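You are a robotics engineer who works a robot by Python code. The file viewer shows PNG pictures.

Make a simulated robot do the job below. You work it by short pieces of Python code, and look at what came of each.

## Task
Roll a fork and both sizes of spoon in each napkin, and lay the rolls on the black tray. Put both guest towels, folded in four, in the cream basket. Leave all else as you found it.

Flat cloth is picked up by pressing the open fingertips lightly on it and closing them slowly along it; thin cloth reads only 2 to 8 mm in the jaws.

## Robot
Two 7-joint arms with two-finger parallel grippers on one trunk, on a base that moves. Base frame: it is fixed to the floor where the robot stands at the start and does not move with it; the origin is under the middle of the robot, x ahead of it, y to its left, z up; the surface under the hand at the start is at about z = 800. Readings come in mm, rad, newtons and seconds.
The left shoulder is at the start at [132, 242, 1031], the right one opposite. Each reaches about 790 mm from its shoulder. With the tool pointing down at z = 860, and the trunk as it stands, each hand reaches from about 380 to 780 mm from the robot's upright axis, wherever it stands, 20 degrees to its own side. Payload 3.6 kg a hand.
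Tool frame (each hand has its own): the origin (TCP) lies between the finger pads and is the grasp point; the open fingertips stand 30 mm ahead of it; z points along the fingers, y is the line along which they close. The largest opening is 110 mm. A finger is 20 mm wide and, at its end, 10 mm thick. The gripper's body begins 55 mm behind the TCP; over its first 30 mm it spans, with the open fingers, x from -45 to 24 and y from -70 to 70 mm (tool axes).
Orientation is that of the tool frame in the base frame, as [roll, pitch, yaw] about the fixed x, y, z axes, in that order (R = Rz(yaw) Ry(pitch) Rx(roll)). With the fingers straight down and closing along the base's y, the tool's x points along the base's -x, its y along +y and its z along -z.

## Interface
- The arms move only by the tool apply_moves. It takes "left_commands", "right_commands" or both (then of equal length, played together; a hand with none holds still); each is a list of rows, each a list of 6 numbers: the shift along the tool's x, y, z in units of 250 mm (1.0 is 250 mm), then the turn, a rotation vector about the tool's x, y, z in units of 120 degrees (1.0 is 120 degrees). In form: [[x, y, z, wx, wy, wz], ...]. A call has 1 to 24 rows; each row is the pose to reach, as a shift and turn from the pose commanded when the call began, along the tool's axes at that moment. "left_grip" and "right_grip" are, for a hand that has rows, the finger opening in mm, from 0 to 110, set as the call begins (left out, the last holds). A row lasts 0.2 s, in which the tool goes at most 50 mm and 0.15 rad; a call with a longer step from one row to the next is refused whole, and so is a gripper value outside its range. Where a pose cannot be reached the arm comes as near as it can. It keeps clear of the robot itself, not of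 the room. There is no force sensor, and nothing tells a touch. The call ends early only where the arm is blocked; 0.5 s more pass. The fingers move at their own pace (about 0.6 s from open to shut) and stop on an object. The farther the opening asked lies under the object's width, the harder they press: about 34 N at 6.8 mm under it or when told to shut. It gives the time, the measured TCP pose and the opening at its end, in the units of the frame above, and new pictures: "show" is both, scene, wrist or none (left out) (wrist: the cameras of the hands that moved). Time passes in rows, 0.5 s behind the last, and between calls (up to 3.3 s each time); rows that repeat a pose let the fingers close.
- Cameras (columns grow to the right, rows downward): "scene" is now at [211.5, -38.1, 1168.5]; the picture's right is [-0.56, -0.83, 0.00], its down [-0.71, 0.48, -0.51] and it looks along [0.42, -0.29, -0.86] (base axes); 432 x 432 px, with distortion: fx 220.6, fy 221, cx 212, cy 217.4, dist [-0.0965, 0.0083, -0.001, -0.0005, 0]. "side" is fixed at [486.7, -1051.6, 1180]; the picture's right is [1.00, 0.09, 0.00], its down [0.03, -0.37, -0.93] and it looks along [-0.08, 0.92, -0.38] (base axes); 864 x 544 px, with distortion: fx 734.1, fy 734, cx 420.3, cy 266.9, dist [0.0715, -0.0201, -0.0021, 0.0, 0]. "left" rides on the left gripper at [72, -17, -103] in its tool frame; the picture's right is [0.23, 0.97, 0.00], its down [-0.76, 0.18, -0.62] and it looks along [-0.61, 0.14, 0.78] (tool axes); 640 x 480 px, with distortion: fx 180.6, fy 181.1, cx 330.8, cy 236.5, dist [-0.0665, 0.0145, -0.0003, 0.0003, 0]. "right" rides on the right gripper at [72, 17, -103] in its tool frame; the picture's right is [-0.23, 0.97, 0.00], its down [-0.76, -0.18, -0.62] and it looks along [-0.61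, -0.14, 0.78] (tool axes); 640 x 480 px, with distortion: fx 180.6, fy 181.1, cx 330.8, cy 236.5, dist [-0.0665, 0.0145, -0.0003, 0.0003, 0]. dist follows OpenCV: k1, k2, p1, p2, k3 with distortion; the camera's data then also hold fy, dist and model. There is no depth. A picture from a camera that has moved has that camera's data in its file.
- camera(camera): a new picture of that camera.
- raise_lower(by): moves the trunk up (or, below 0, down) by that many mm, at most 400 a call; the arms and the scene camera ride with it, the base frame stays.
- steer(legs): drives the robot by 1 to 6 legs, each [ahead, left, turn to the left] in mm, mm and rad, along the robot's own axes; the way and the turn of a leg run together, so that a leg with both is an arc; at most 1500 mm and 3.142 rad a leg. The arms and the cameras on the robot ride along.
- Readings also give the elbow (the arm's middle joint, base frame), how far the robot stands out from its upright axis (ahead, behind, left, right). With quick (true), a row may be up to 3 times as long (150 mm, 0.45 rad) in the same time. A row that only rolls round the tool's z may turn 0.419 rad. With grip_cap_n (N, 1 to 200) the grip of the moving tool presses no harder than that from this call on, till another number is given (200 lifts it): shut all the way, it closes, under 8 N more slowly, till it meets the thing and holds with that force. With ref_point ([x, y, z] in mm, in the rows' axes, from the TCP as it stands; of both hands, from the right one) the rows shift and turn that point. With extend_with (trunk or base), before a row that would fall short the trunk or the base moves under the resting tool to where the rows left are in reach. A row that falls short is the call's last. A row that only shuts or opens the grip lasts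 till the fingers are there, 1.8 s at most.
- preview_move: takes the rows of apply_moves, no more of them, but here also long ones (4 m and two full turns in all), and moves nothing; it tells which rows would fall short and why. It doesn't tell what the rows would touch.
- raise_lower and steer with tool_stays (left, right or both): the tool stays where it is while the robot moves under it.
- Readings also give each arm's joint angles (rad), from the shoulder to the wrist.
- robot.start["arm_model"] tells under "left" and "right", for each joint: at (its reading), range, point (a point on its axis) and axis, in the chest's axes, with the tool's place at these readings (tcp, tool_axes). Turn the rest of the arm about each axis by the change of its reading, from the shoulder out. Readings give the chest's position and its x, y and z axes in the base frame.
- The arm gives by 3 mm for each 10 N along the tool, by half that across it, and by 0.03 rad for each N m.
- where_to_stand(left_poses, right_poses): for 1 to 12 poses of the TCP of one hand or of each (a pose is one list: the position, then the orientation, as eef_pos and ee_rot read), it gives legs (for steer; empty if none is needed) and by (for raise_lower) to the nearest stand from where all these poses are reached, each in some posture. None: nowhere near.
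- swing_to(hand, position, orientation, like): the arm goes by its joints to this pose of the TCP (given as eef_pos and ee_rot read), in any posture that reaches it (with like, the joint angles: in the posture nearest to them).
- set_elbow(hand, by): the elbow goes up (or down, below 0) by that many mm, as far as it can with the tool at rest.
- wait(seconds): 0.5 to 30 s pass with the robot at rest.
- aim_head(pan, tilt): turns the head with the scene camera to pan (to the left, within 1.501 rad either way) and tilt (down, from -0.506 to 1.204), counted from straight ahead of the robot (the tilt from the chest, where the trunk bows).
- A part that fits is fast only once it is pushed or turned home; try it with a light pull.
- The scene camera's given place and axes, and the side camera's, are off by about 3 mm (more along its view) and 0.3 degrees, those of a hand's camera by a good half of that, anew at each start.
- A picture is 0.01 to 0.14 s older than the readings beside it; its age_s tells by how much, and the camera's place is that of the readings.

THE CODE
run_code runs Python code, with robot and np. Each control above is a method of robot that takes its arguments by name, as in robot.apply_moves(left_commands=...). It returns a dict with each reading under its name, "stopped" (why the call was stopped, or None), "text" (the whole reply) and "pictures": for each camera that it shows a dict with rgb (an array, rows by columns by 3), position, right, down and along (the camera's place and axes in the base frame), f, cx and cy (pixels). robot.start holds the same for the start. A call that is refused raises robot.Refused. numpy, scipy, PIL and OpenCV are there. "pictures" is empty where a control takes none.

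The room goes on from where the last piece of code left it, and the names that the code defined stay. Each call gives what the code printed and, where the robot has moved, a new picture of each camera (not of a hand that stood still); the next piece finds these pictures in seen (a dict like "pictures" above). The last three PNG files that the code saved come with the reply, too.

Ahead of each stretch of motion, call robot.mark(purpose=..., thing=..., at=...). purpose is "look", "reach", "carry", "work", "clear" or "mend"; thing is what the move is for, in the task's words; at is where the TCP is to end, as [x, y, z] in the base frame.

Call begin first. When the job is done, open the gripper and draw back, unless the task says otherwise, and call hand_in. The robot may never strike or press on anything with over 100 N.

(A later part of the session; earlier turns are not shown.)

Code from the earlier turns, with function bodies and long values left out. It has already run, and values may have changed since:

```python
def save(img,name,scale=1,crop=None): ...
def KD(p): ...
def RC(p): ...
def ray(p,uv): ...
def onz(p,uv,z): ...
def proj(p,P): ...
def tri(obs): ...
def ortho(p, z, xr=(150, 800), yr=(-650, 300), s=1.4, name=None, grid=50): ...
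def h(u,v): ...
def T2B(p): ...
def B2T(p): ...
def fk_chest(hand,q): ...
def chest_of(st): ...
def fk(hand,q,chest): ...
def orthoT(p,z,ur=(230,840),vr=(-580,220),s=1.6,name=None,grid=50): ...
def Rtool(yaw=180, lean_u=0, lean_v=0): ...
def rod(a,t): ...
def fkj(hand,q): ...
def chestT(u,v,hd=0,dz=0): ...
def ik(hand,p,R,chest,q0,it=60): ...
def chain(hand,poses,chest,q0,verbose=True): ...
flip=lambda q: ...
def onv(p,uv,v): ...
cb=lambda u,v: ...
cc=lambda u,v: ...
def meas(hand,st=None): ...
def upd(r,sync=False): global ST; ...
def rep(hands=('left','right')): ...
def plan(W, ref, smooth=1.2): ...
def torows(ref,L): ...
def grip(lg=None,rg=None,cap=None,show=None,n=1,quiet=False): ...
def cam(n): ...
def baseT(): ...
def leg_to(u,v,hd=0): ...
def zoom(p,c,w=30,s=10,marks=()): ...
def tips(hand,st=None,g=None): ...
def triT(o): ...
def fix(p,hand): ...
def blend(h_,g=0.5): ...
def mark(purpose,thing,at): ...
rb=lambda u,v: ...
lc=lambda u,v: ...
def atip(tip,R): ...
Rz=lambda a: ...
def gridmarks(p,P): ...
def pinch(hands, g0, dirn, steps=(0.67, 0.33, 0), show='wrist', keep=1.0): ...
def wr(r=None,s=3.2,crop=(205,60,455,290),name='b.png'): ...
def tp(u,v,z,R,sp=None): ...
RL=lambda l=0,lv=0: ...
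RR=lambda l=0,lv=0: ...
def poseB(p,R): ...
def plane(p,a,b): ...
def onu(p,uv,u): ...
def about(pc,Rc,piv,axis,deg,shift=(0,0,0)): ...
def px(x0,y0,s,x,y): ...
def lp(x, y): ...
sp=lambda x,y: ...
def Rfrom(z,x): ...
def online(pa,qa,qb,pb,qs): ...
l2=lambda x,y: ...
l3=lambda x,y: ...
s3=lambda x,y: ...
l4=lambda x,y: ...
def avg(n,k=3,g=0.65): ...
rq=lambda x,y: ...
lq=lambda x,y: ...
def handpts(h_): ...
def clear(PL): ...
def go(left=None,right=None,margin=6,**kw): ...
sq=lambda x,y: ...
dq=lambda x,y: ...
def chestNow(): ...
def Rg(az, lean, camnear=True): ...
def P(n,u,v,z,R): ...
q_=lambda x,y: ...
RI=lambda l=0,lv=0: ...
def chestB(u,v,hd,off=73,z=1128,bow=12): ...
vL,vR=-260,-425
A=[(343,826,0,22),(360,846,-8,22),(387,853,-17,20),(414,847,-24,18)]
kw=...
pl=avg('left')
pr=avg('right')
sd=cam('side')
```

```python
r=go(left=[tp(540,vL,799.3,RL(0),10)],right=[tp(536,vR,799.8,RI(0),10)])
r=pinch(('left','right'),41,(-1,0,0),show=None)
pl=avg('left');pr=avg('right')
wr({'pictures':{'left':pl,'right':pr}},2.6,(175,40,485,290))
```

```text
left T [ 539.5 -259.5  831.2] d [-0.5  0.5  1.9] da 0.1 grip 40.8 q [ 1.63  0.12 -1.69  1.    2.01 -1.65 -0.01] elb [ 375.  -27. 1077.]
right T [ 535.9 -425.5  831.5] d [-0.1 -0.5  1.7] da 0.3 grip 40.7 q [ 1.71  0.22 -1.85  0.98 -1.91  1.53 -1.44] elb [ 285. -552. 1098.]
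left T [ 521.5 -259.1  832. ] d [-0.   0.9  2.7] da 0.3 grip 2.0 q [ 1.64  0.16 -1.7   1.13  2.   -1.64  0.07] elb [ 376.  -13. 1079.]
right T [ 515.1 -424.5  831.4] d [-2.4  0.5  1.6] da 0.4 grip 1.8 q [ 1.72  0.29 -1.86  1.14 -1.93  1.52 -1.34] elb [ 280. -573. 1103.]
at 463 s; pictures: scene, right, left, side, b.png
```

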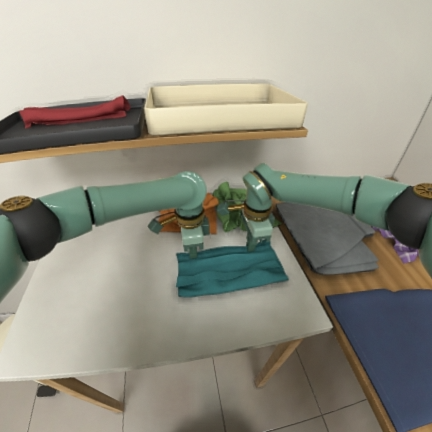

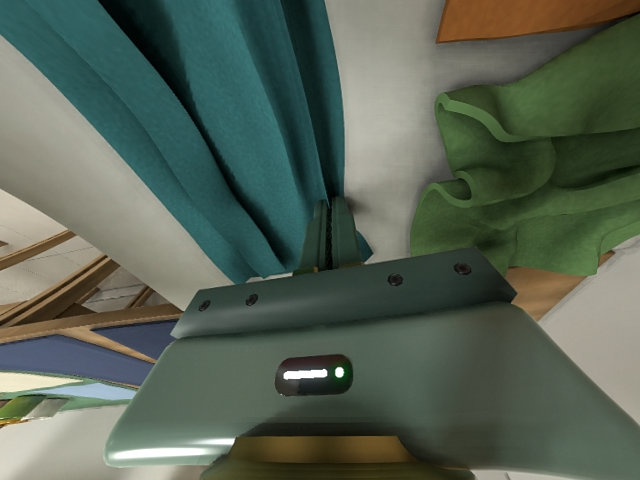

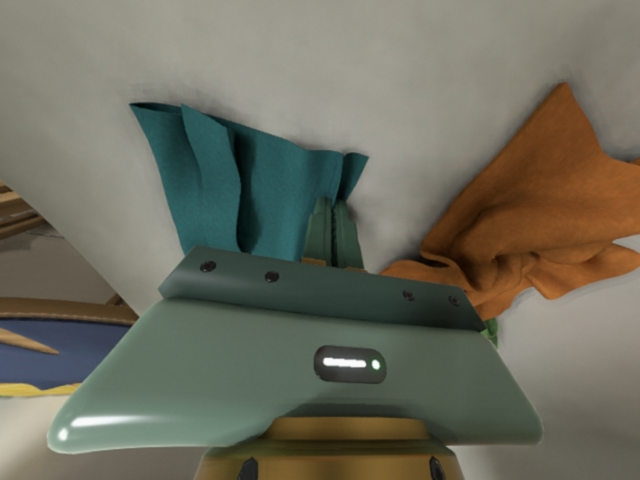

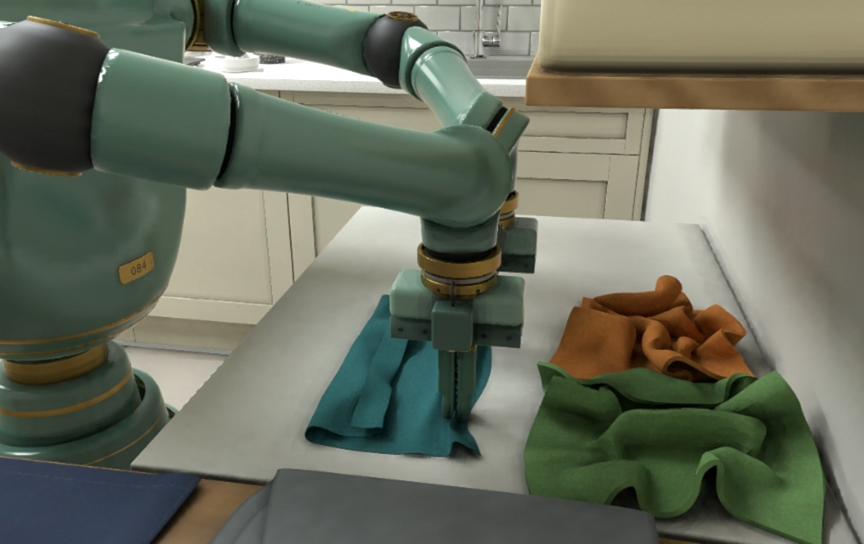

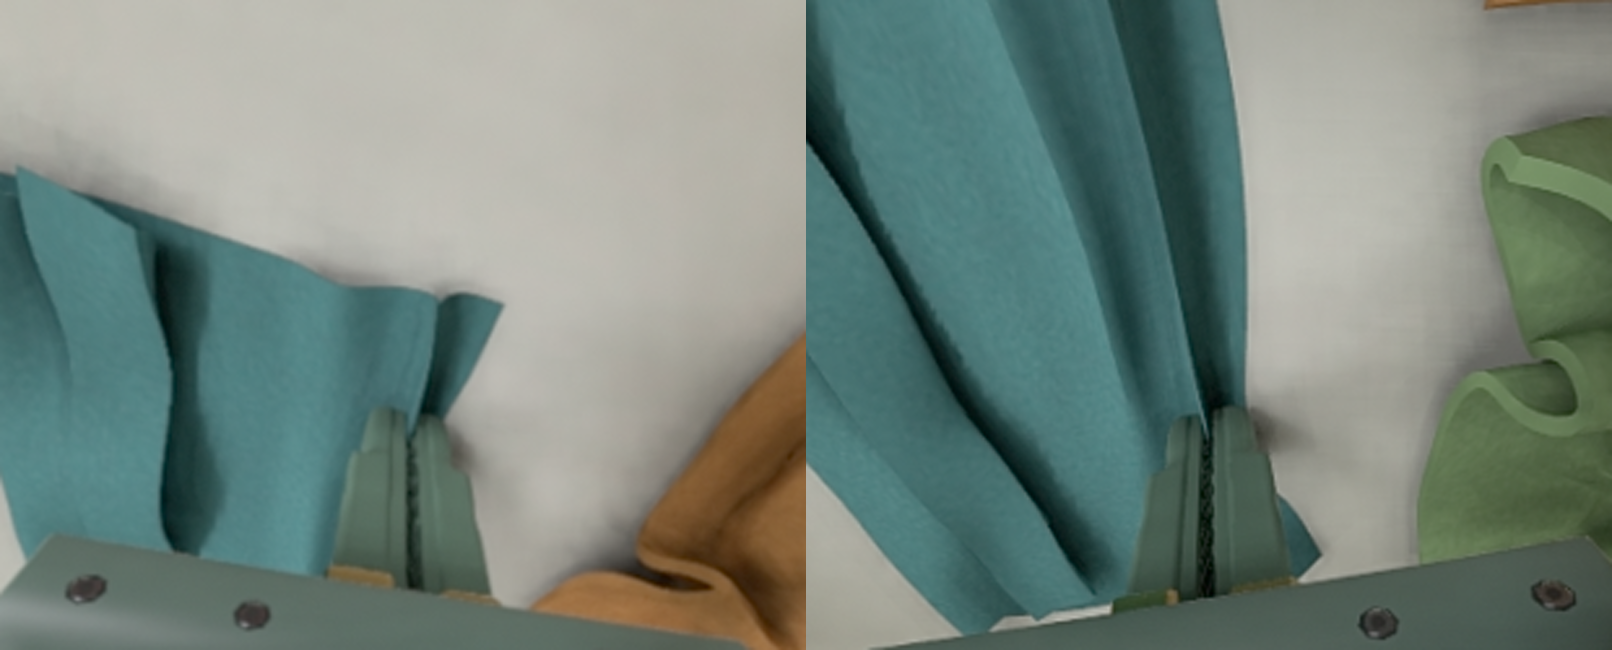

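```python
mark('work','roll the teal napkin',(353,vR,838))
B=[(511,836,5,26),(487,868,11,28),(446,888,16,28),(403,881,21,28),(374,855,24,24),(363,828,25,18)]
kw=dict(left=[tp(u+2,vL,z,RL(l),s) for u,z,l,s in B],right=[tp(u-1,vR,z,RI(l),s) for u,z,l,s in B])
go(**kw,dry=True)
r=go(**kw,contact=True)
pl=avg('left');pr=avg('right');sd=cam('side')
wr({'pictures':{'left':pl,'right':pr}},2.6,(175,40,485,290))
save(sd,'a.png',4,(220,270,490,470))
```

```text
clearance {'left': (37.4, 'wrist', 'shelf', 1), 'right': (40.2, 'wrist', 'shelf', 1)}
11 rows; every row is in reach
left T [ 354.9 -260.1  854.6] d [ 2.6 -0.1 -0.6] da 0.3 grip 2.0 q [ 1.88  0.14 -2.    2.07  1.6  -1.68  1.15] elb [ 379.  -16. 1143.]
right T [ 348.7 -425.7  857.2] d [-0.6 -0.7  2. ] da 0.4 grip 2.0 q [ 1.8   0.75 -1.98  2.31 -2.7   1.47 -0.44] elb [ 200. -691. 1121.]
at 466 s; pictures: scene, right, left, side, b.png, a.png
```

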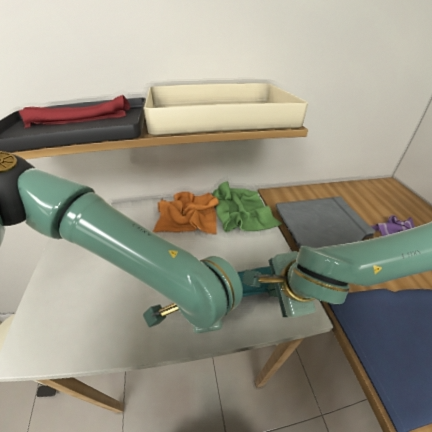

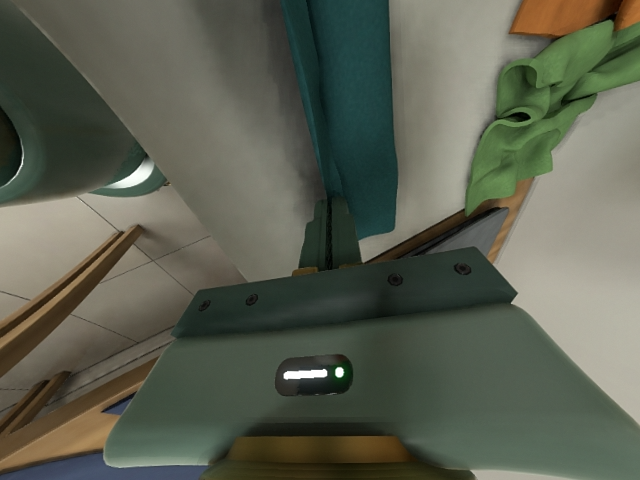

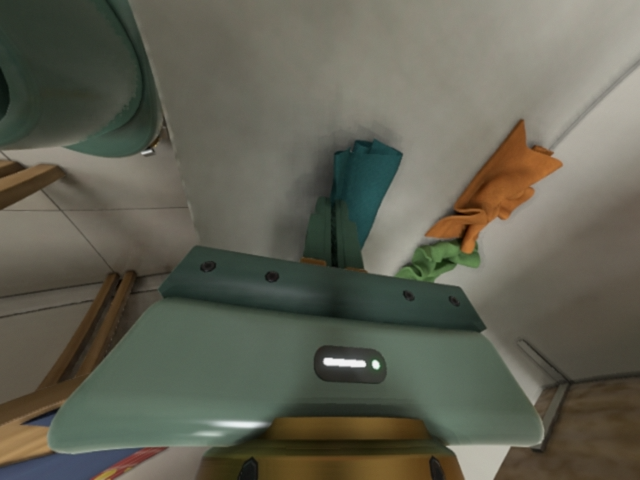

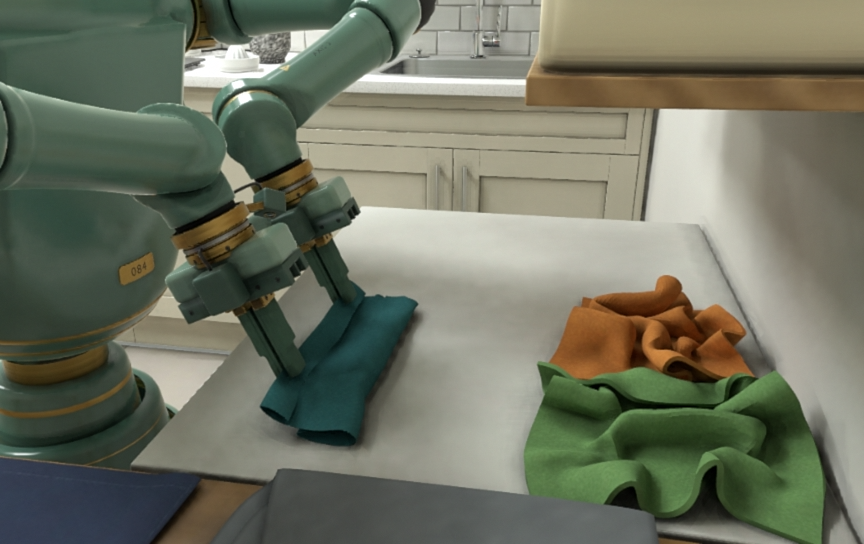

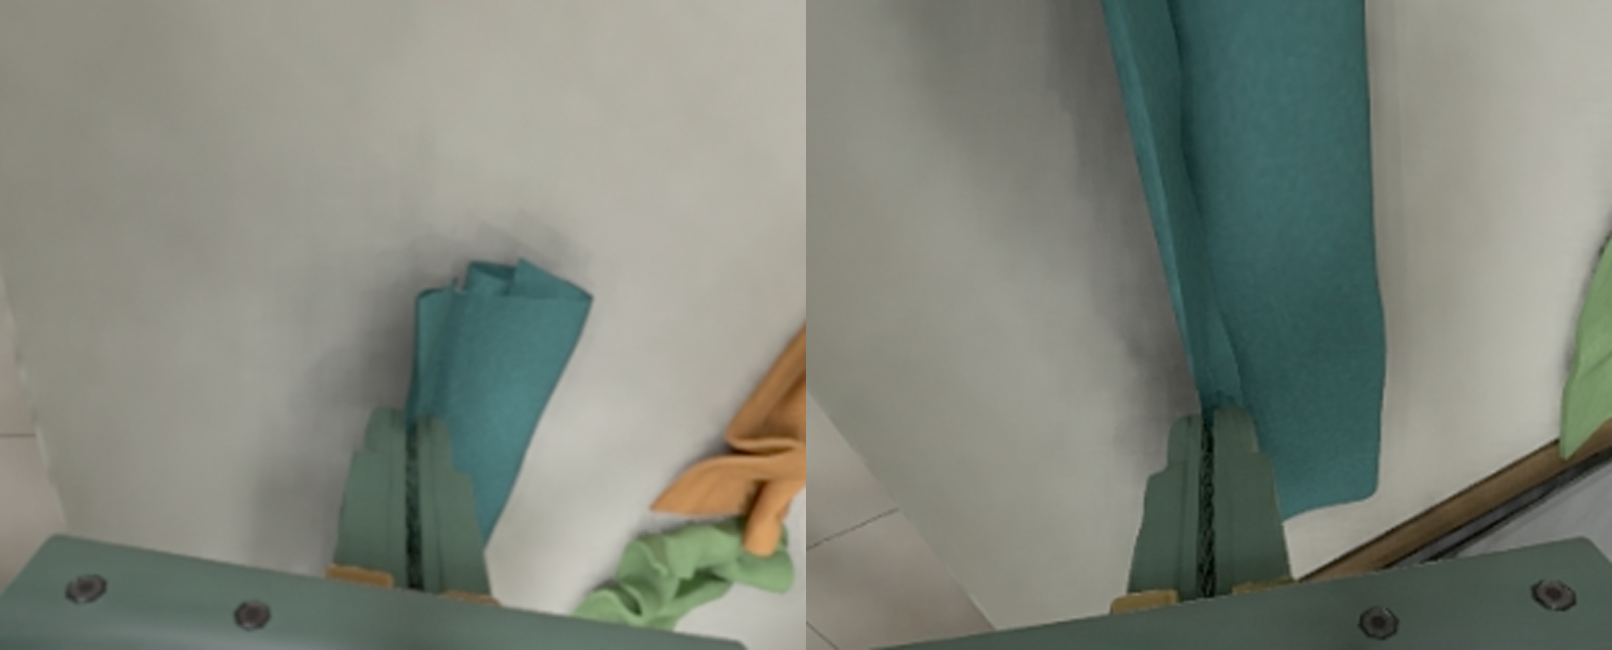

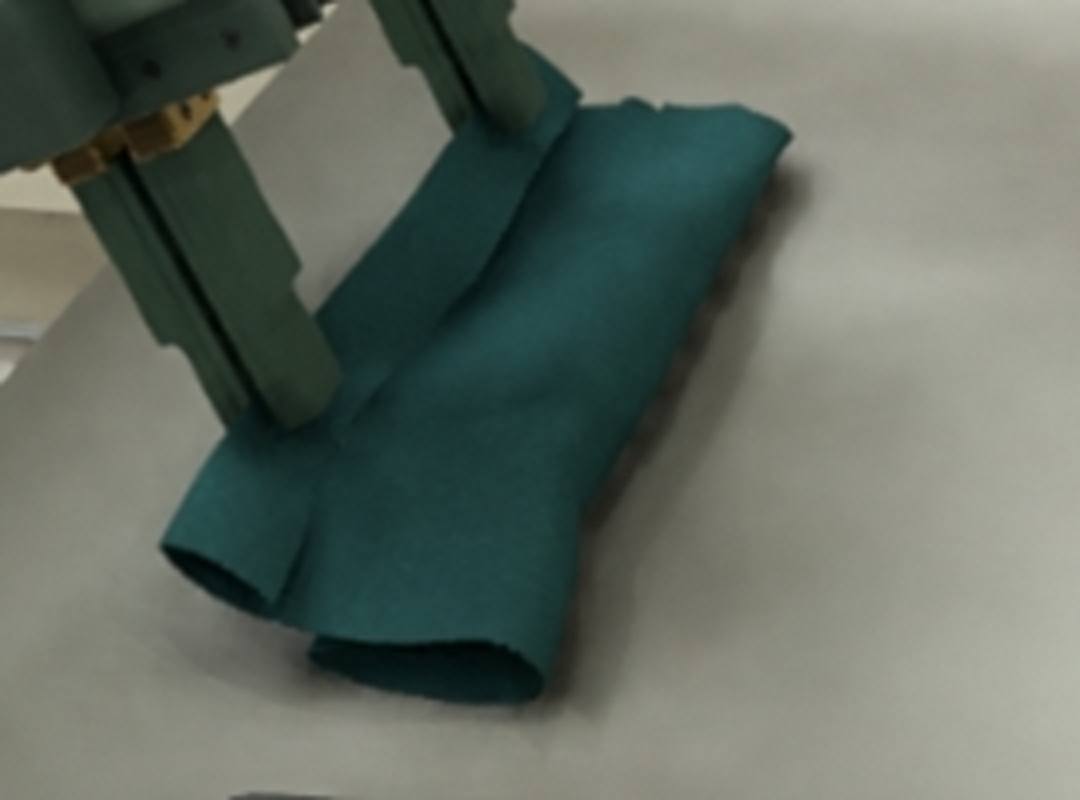

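```python
B=[(357,816,22,12),(355,809,20,10)]
r=go(left=[tp(u+1,vL,z,RL(l),s) for u,z,l,s in B],right=[tp(u-1,vR,z,RI(l),s) for u,z,l,s in B],contact=True)
r=grip(16,16,quiet=True)
mark('reach','ends of the teal roll',(407,-481,870))
r=go(left=[tp(348,vL+1,822,RL(19),14),tp(352,vL+10,845,RL(15),24),tp(388,-226,850,RL(5)),tp(406,-219,838,RL(0),24)],right=[tp(346,vR-1,822,RI(19),14),tp(352,vR-12,845,RI(15),24),tp(388,-472,850,RI(5)),tp(406,-481,838,RI(0),24)],contact=True)
pl=avg('left');pr=avg('right');sd=cam('side')
orthoT(pl,810,(320,470),(-330,-180),5,'o1.png',10);orthoT(pr,810,(320,470),(-520,-370),5,'o2.png',10);
save(sd,'a.png',5,(240,290,450,470))
```

```text
left T [ 347.3 -259.4  837.4] d [1.5 0.6 0.2] da 0.2 grip 2.0 q [ 1.83  0.16 -1.99  2.04  1.6  -1.63  1.08] elb [ 381.  -13. 1129.]
right T [ 342.3 -425.1  837.3] d [-1.4 -0.1  0.1] da 0.5 grip 2.0 q [ 1.77  0.74 -1.98  2.26 -2.62  1.44 -0.47] elb [ 203. -688. 1110.]
left T [ 405.7 -218.   867.1] d [-0.3  1.  -0.9] da 0.3 grip 15.9 q [ 1.82  0.4  -1.83  1.82  2.01 -1.58  0.48] elb [ 381.   62. 1128.]
right T [ 404.3 -477.5  868.7] d [-1.7  3.5  0.7] da 0.1 grip 16.0 q [ 1.88  0.7  -1.92  1.8  -2.    1.52 -1.1 ] elb [ 212. -680. 1142.]
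at 470 s; pictures: scene, right, left, side, o1.png, o2.png, a.png
```

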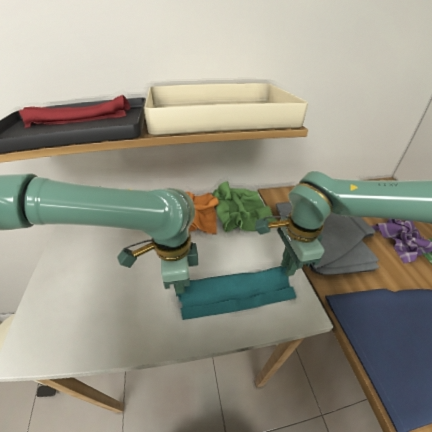

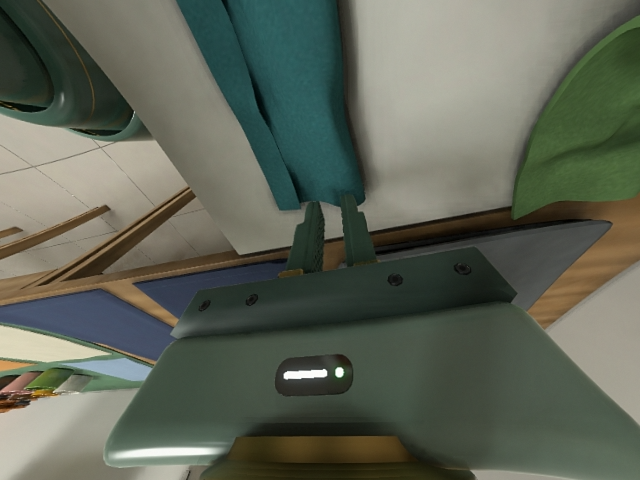

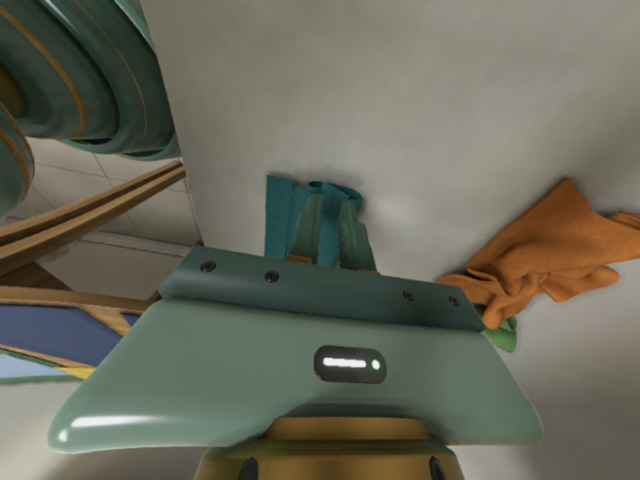

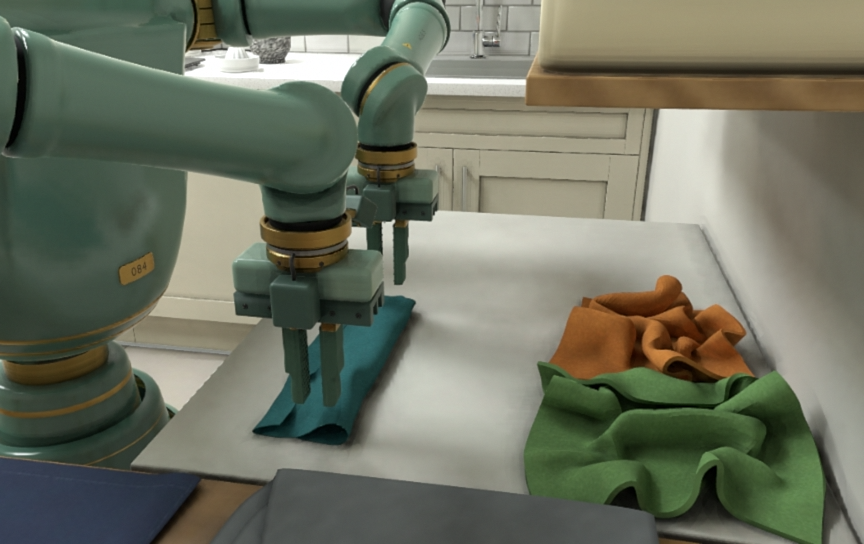

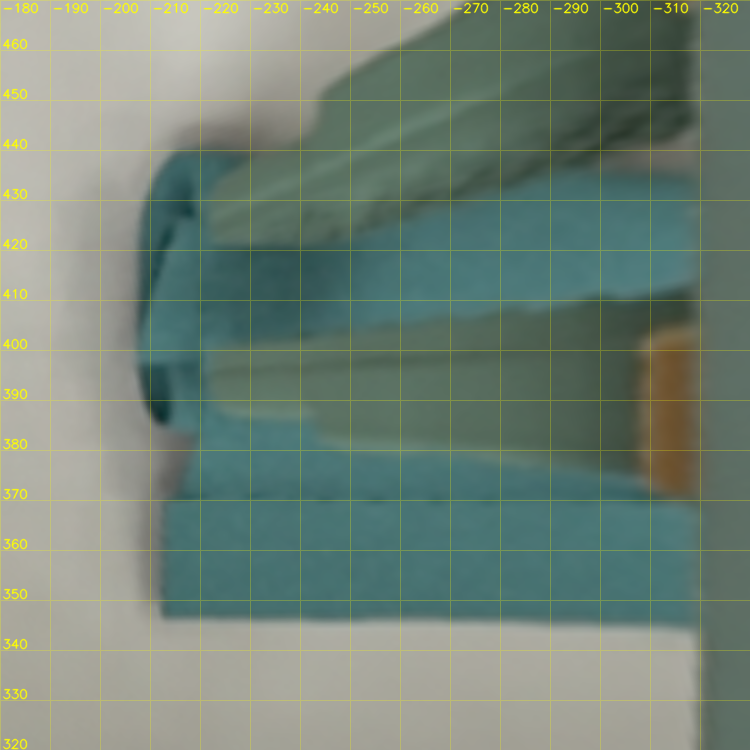

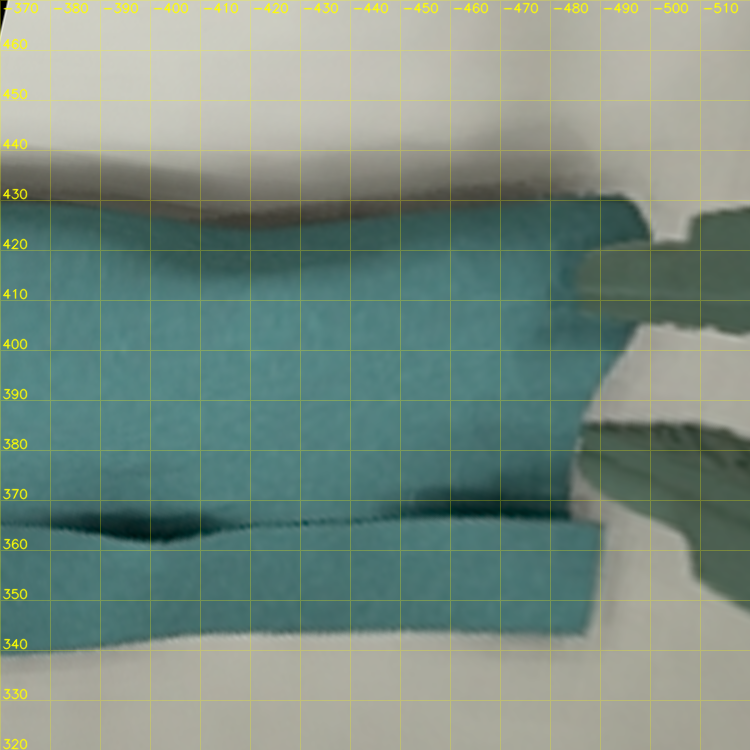

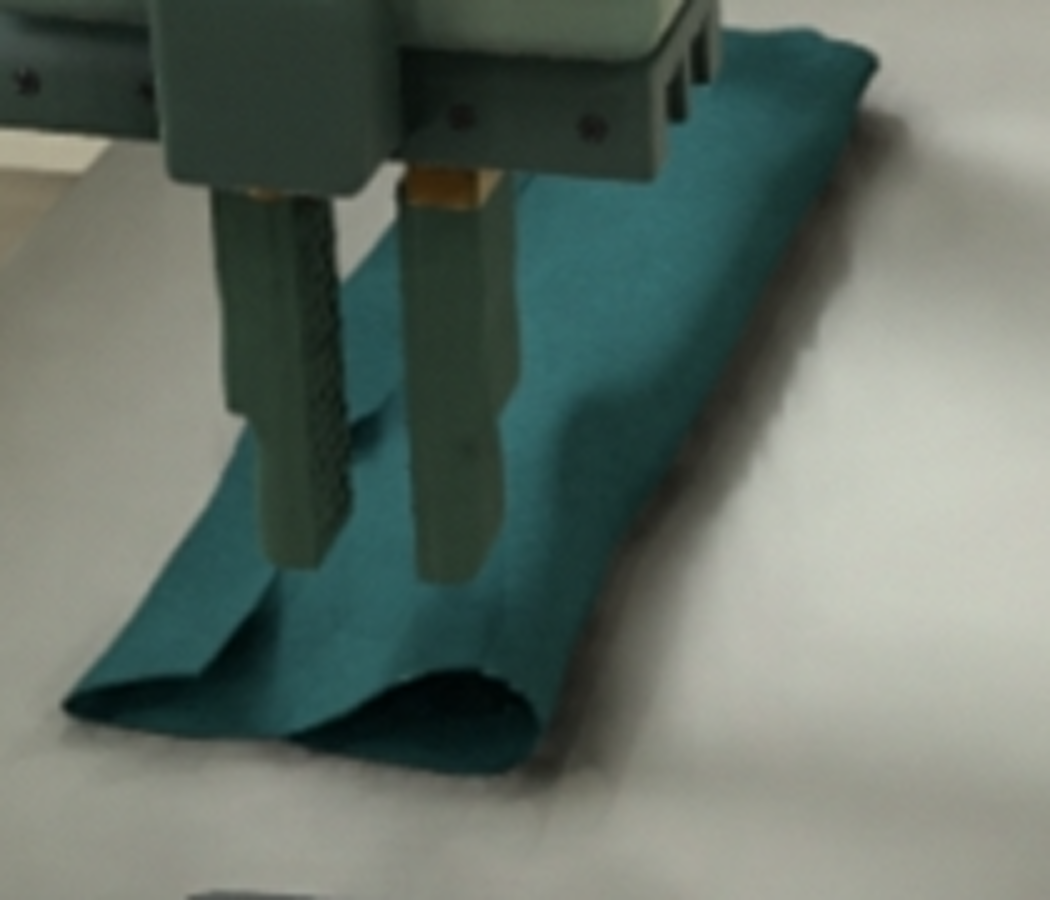

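```python
eL,eR=-224,-476
r=go(left=[tp(409,eL,826,RL(0),10)],right=[tp(408,eR,826,RI(0),10)],lg=56,rg=54,cap=25,quiet=True,hold=1)
r=go(left=[tp(409,eL,801.5,RL(0),12)],right=[tp(408,eR,801.8,RI(0),12)])
r=grip(0,0,cap=15)
pl=avg('left');pr=avg('right');sd=cam('side')
wr({'pictures':{'left':pl,'right':pr}},3.2,(205,60,455,290))
save(sd,'a.png',5,(240,290,450,470))
```

```text
left T [ 410.8 -224.2  832.1] d [ 1.8 -0.2  0.6] da 0.3 grip 56.1 q [ 1.74  0.37 -1.85  1.75  1.93 -1.54  0.45] elb [ 379.   52. 1107.]
right T [ 408.6 -477.   832.4] d [ 0.6 -1.   0.6] da 0.2 grip 53.9 q [ 1.8   0.67 -1.93  1.74 -2.04  1.46 -1.08] elb [ 217. -673. 1119.]
left T [ 409.2 -225.4  833.5] d [ 0.2 -1.4  2. ] da 0.2 grip 11.2 q [ 1.74  0.37 -1.85  1.76  1.93 -1.53  0.45] elb [ 380.   53. 1104.]
right T [ 406.3 -476.9  832.7] d [-1.7 -0.9  0.9] da 0.2 grip 4.1 q [ 1.8   0.67 -1.93  1.74 -2.03  1.46 -1.08] elb [ 217. -673. 1119.]
at 476 s; pictures: scene, right, left, side, b.png, a.png
```

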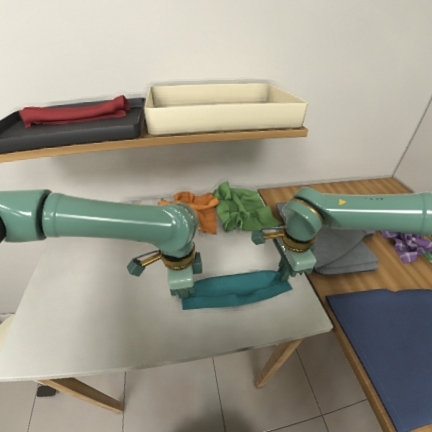

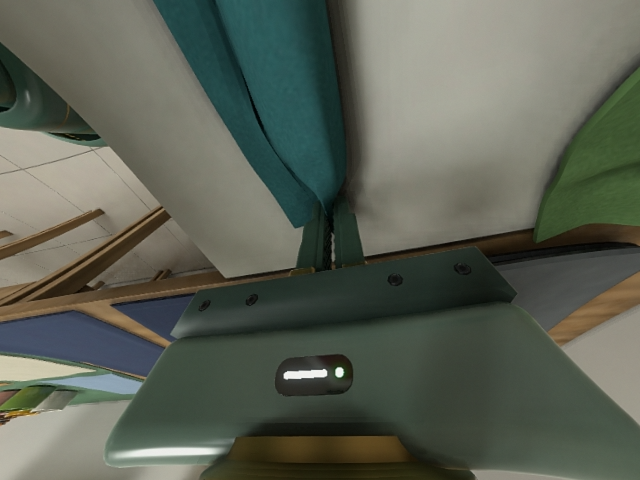

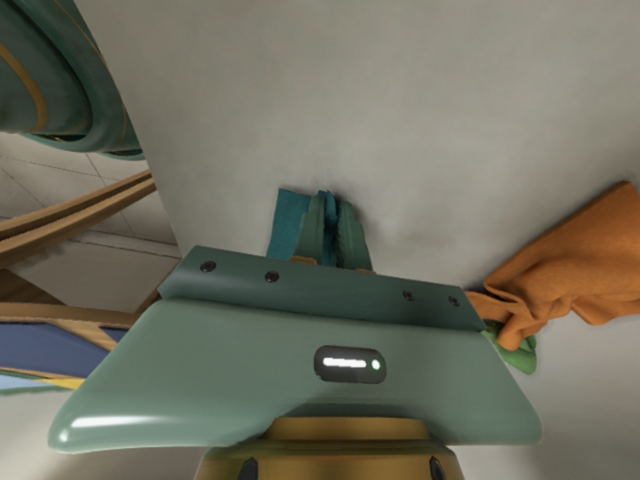

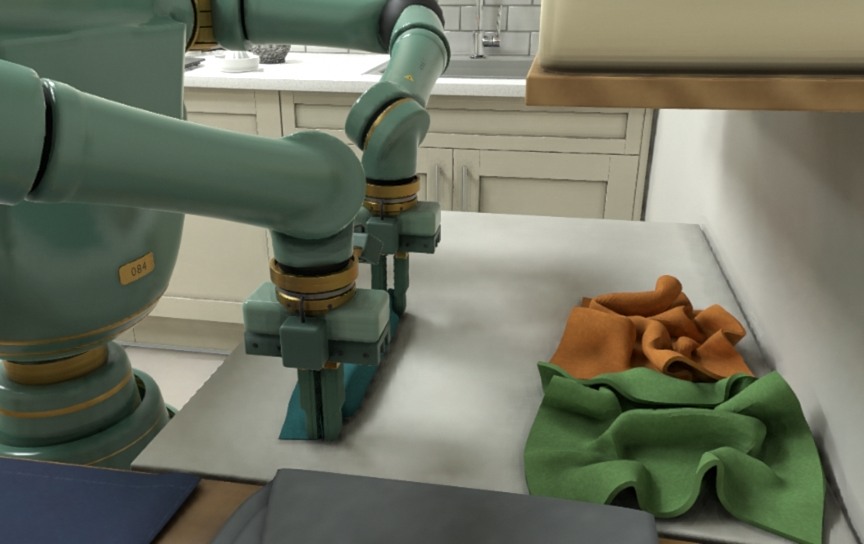

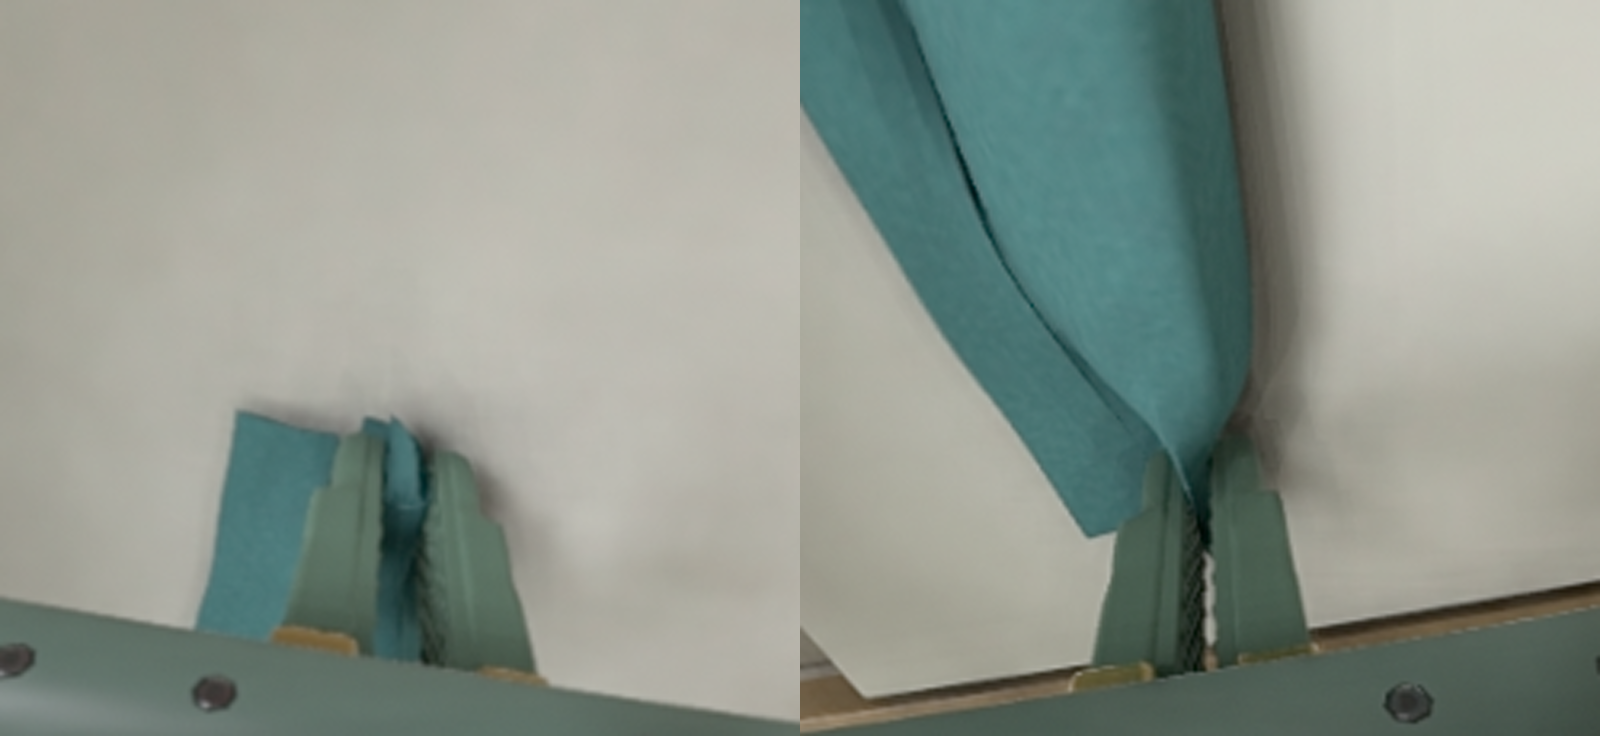

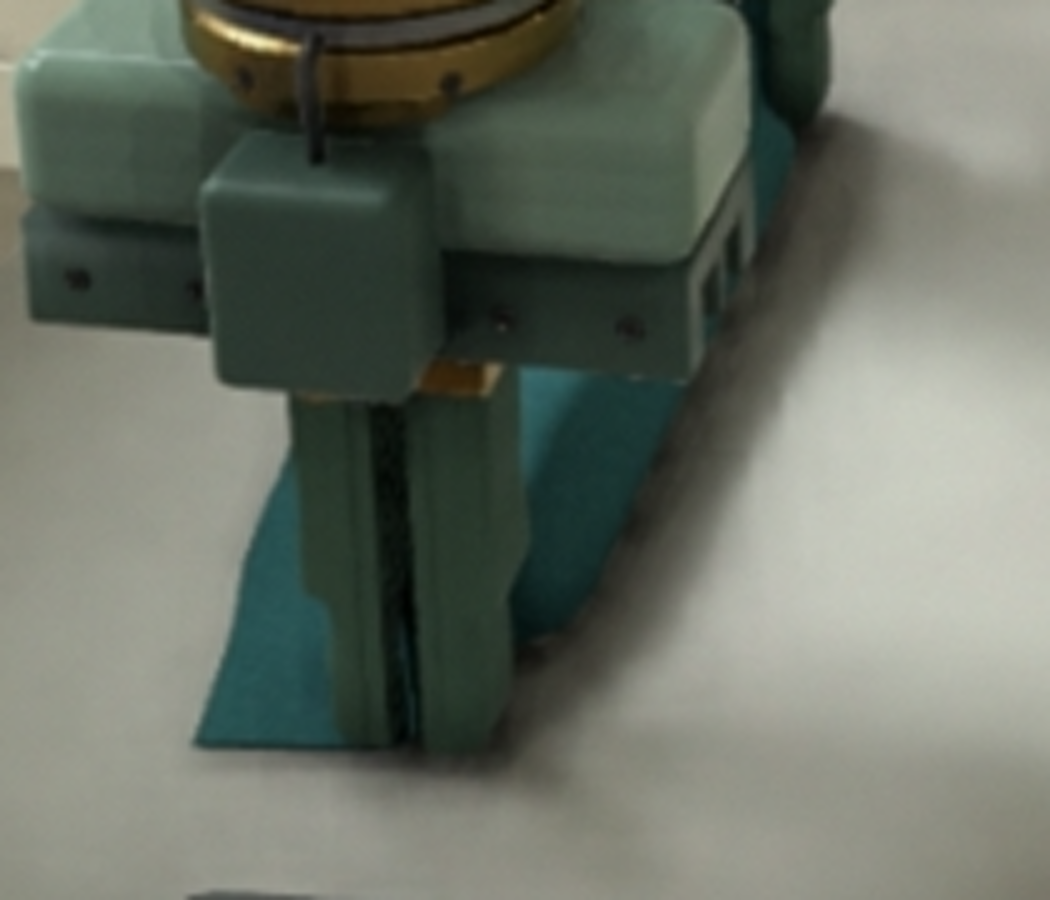

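```python
r=robot.camera(camera='left');print({k:v for k,v in r.items() if 'grip' in k or k=='time_s'})
pl=avg('left',4,0.6);save(pl,'a.png',8,(270,160,400,280))
sc=avg('scene',3,0.7);save(sc,'b.png',7,(160,250,320,330))
```

```text
{}
at 480 s; pictures: a.png, b.png
```

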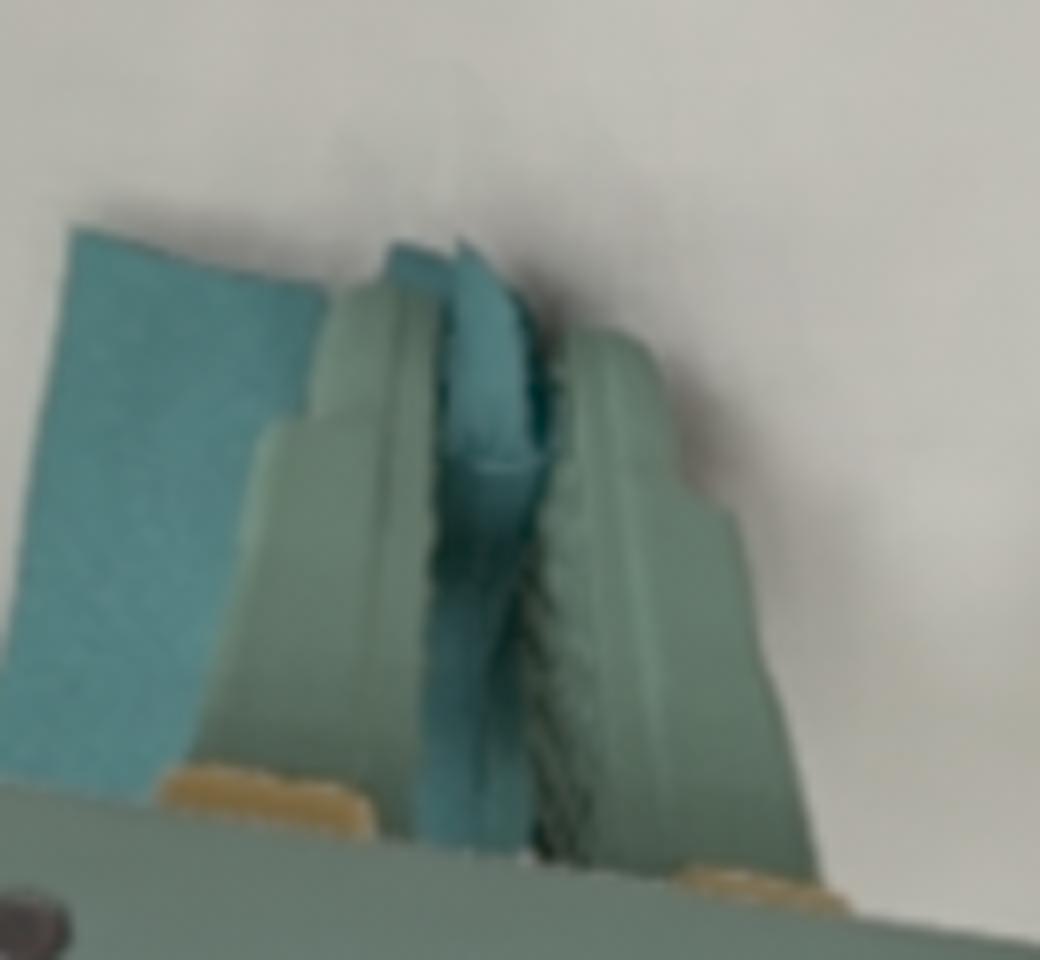

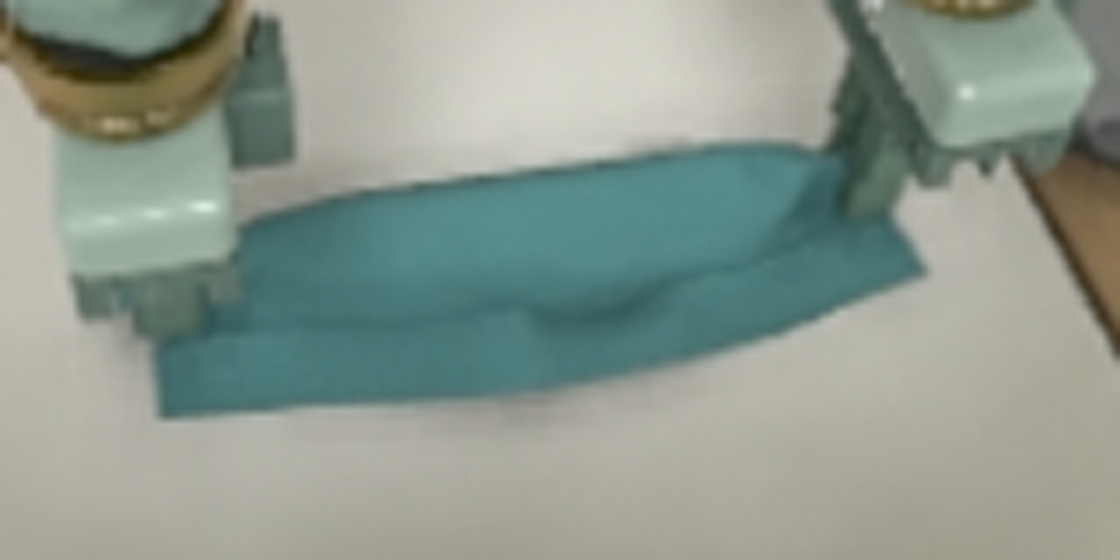

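```python
mark('carry','teal roll to the black tray',(625,-122,1165))
r=go(left=[tp(409,eL,810,RL(0),5)],right=[tp(408,eR,810,RI(0),5)],contact=True,hold=2)
pl=avg('left',3,0.6);save(pl,'a.png',8,(270,160,400,280))
sc=avg('scene',3,0.7);save(sc,'b.png',7,(160,250,320,330))
```

```text
left T [ 409.1 -222.1  841.6] d [0.1 1.9 1.6] da 0.3 grip 11.3 q [ 1.75  0.38 -1.84  1.77  1.95 -1.54  0.45] elb [ 382.   55. 1110.]
right T [ 408.4 -477.3  840.7] d [ 0.4 -1.3  0.7] da 0.1 grip 4.7 q [ 1.81  0.67 -1.92  1.75 -2.02  1.47 -1.09] elb [ 219. -671. 1124.]
at 482 s; pictures: scene, right, left, side, a.png, b.png
```

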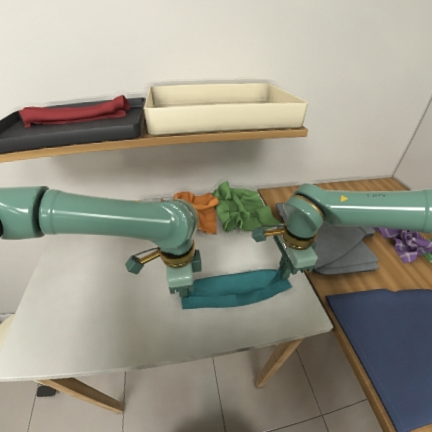

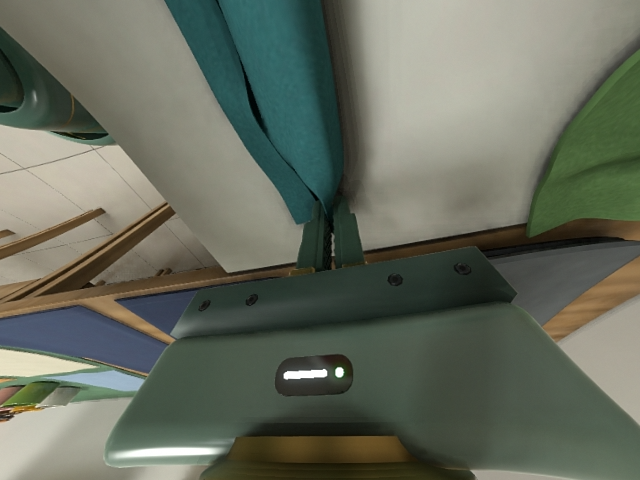

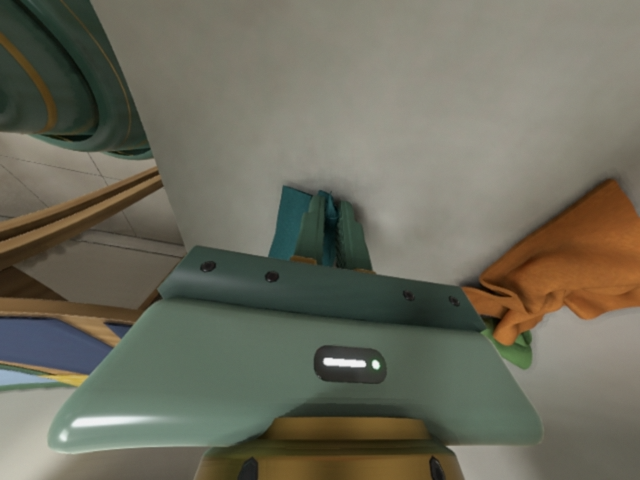

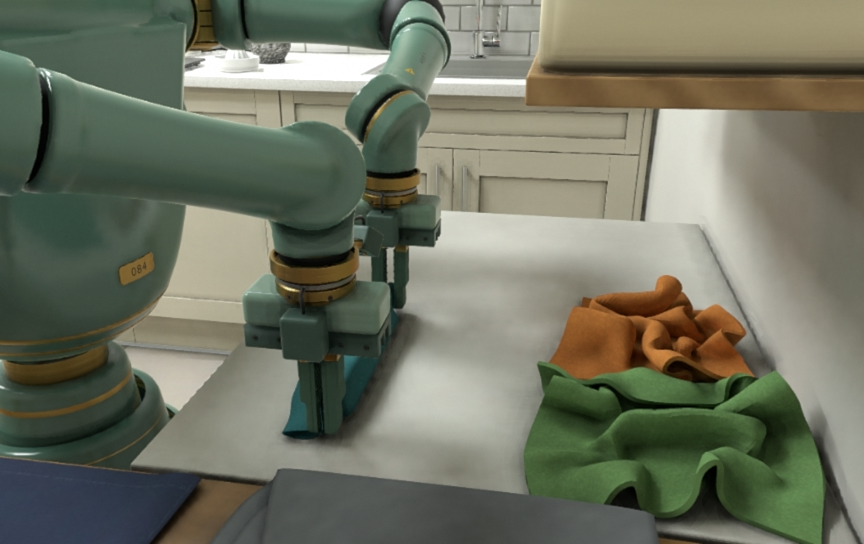

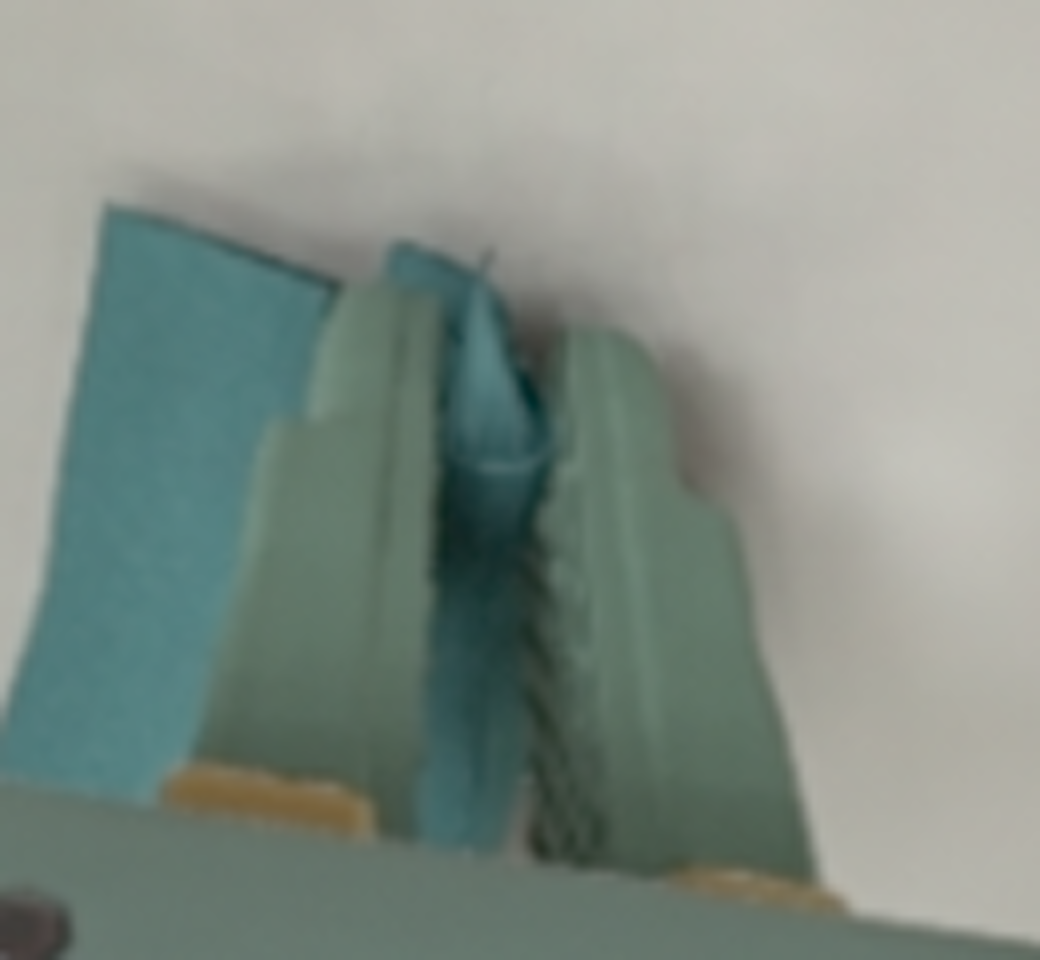

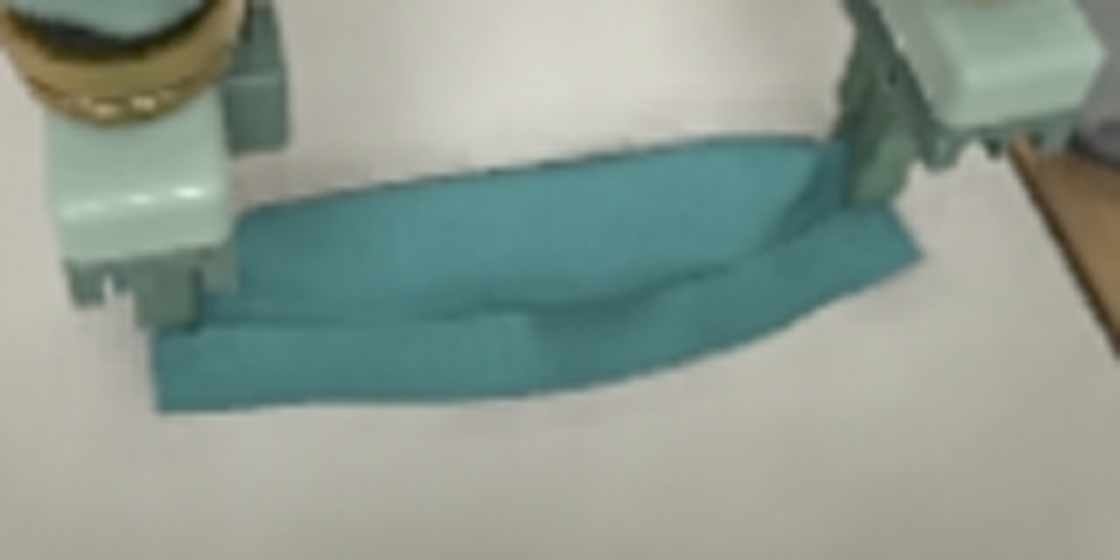

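```python
r=go(left=[tp(410,eL,835,RL(0),12),tp(420,eL+8,872,RL(2),20)],right=[tp(407,eR,835,RI(0),12),tp(400,eR+9,872,RI(2),20)],contact=True)
pl=avg('left',3,0.6);pr=avg('right',3,0.6);wr({'pictures':{'left':pl,'right':pr}},3.2,(205,60,455,290))
sc=avg('scene',3,0.7);save(sc,'a.png',7,(160,240,320,320))
sd=avg('side',2,0.7);save(sd,'c.png',5,(240,200,450,410))
```

```text
left T [ 420.1 -215.5  903.5] d [1.2 0.5 1.5] da 0.3 grip 11.3 q [ 1.89  0.42 -1.81  1.81  2.08 -1.62  0.47] elb [ 379.   66. 1150.]
right T [ 399.7 -469.6  904. ] d [ 0.8 -2.6  2. ] da 0.3 grip 4.7 q [ 1.94  0.72 -1.88  1.87 -2.    1.57 -1.06] elb [ 207. -683. 1160.]
at 485 s; pictures: scene, right, left, side, b.png, a.png, c.png
```

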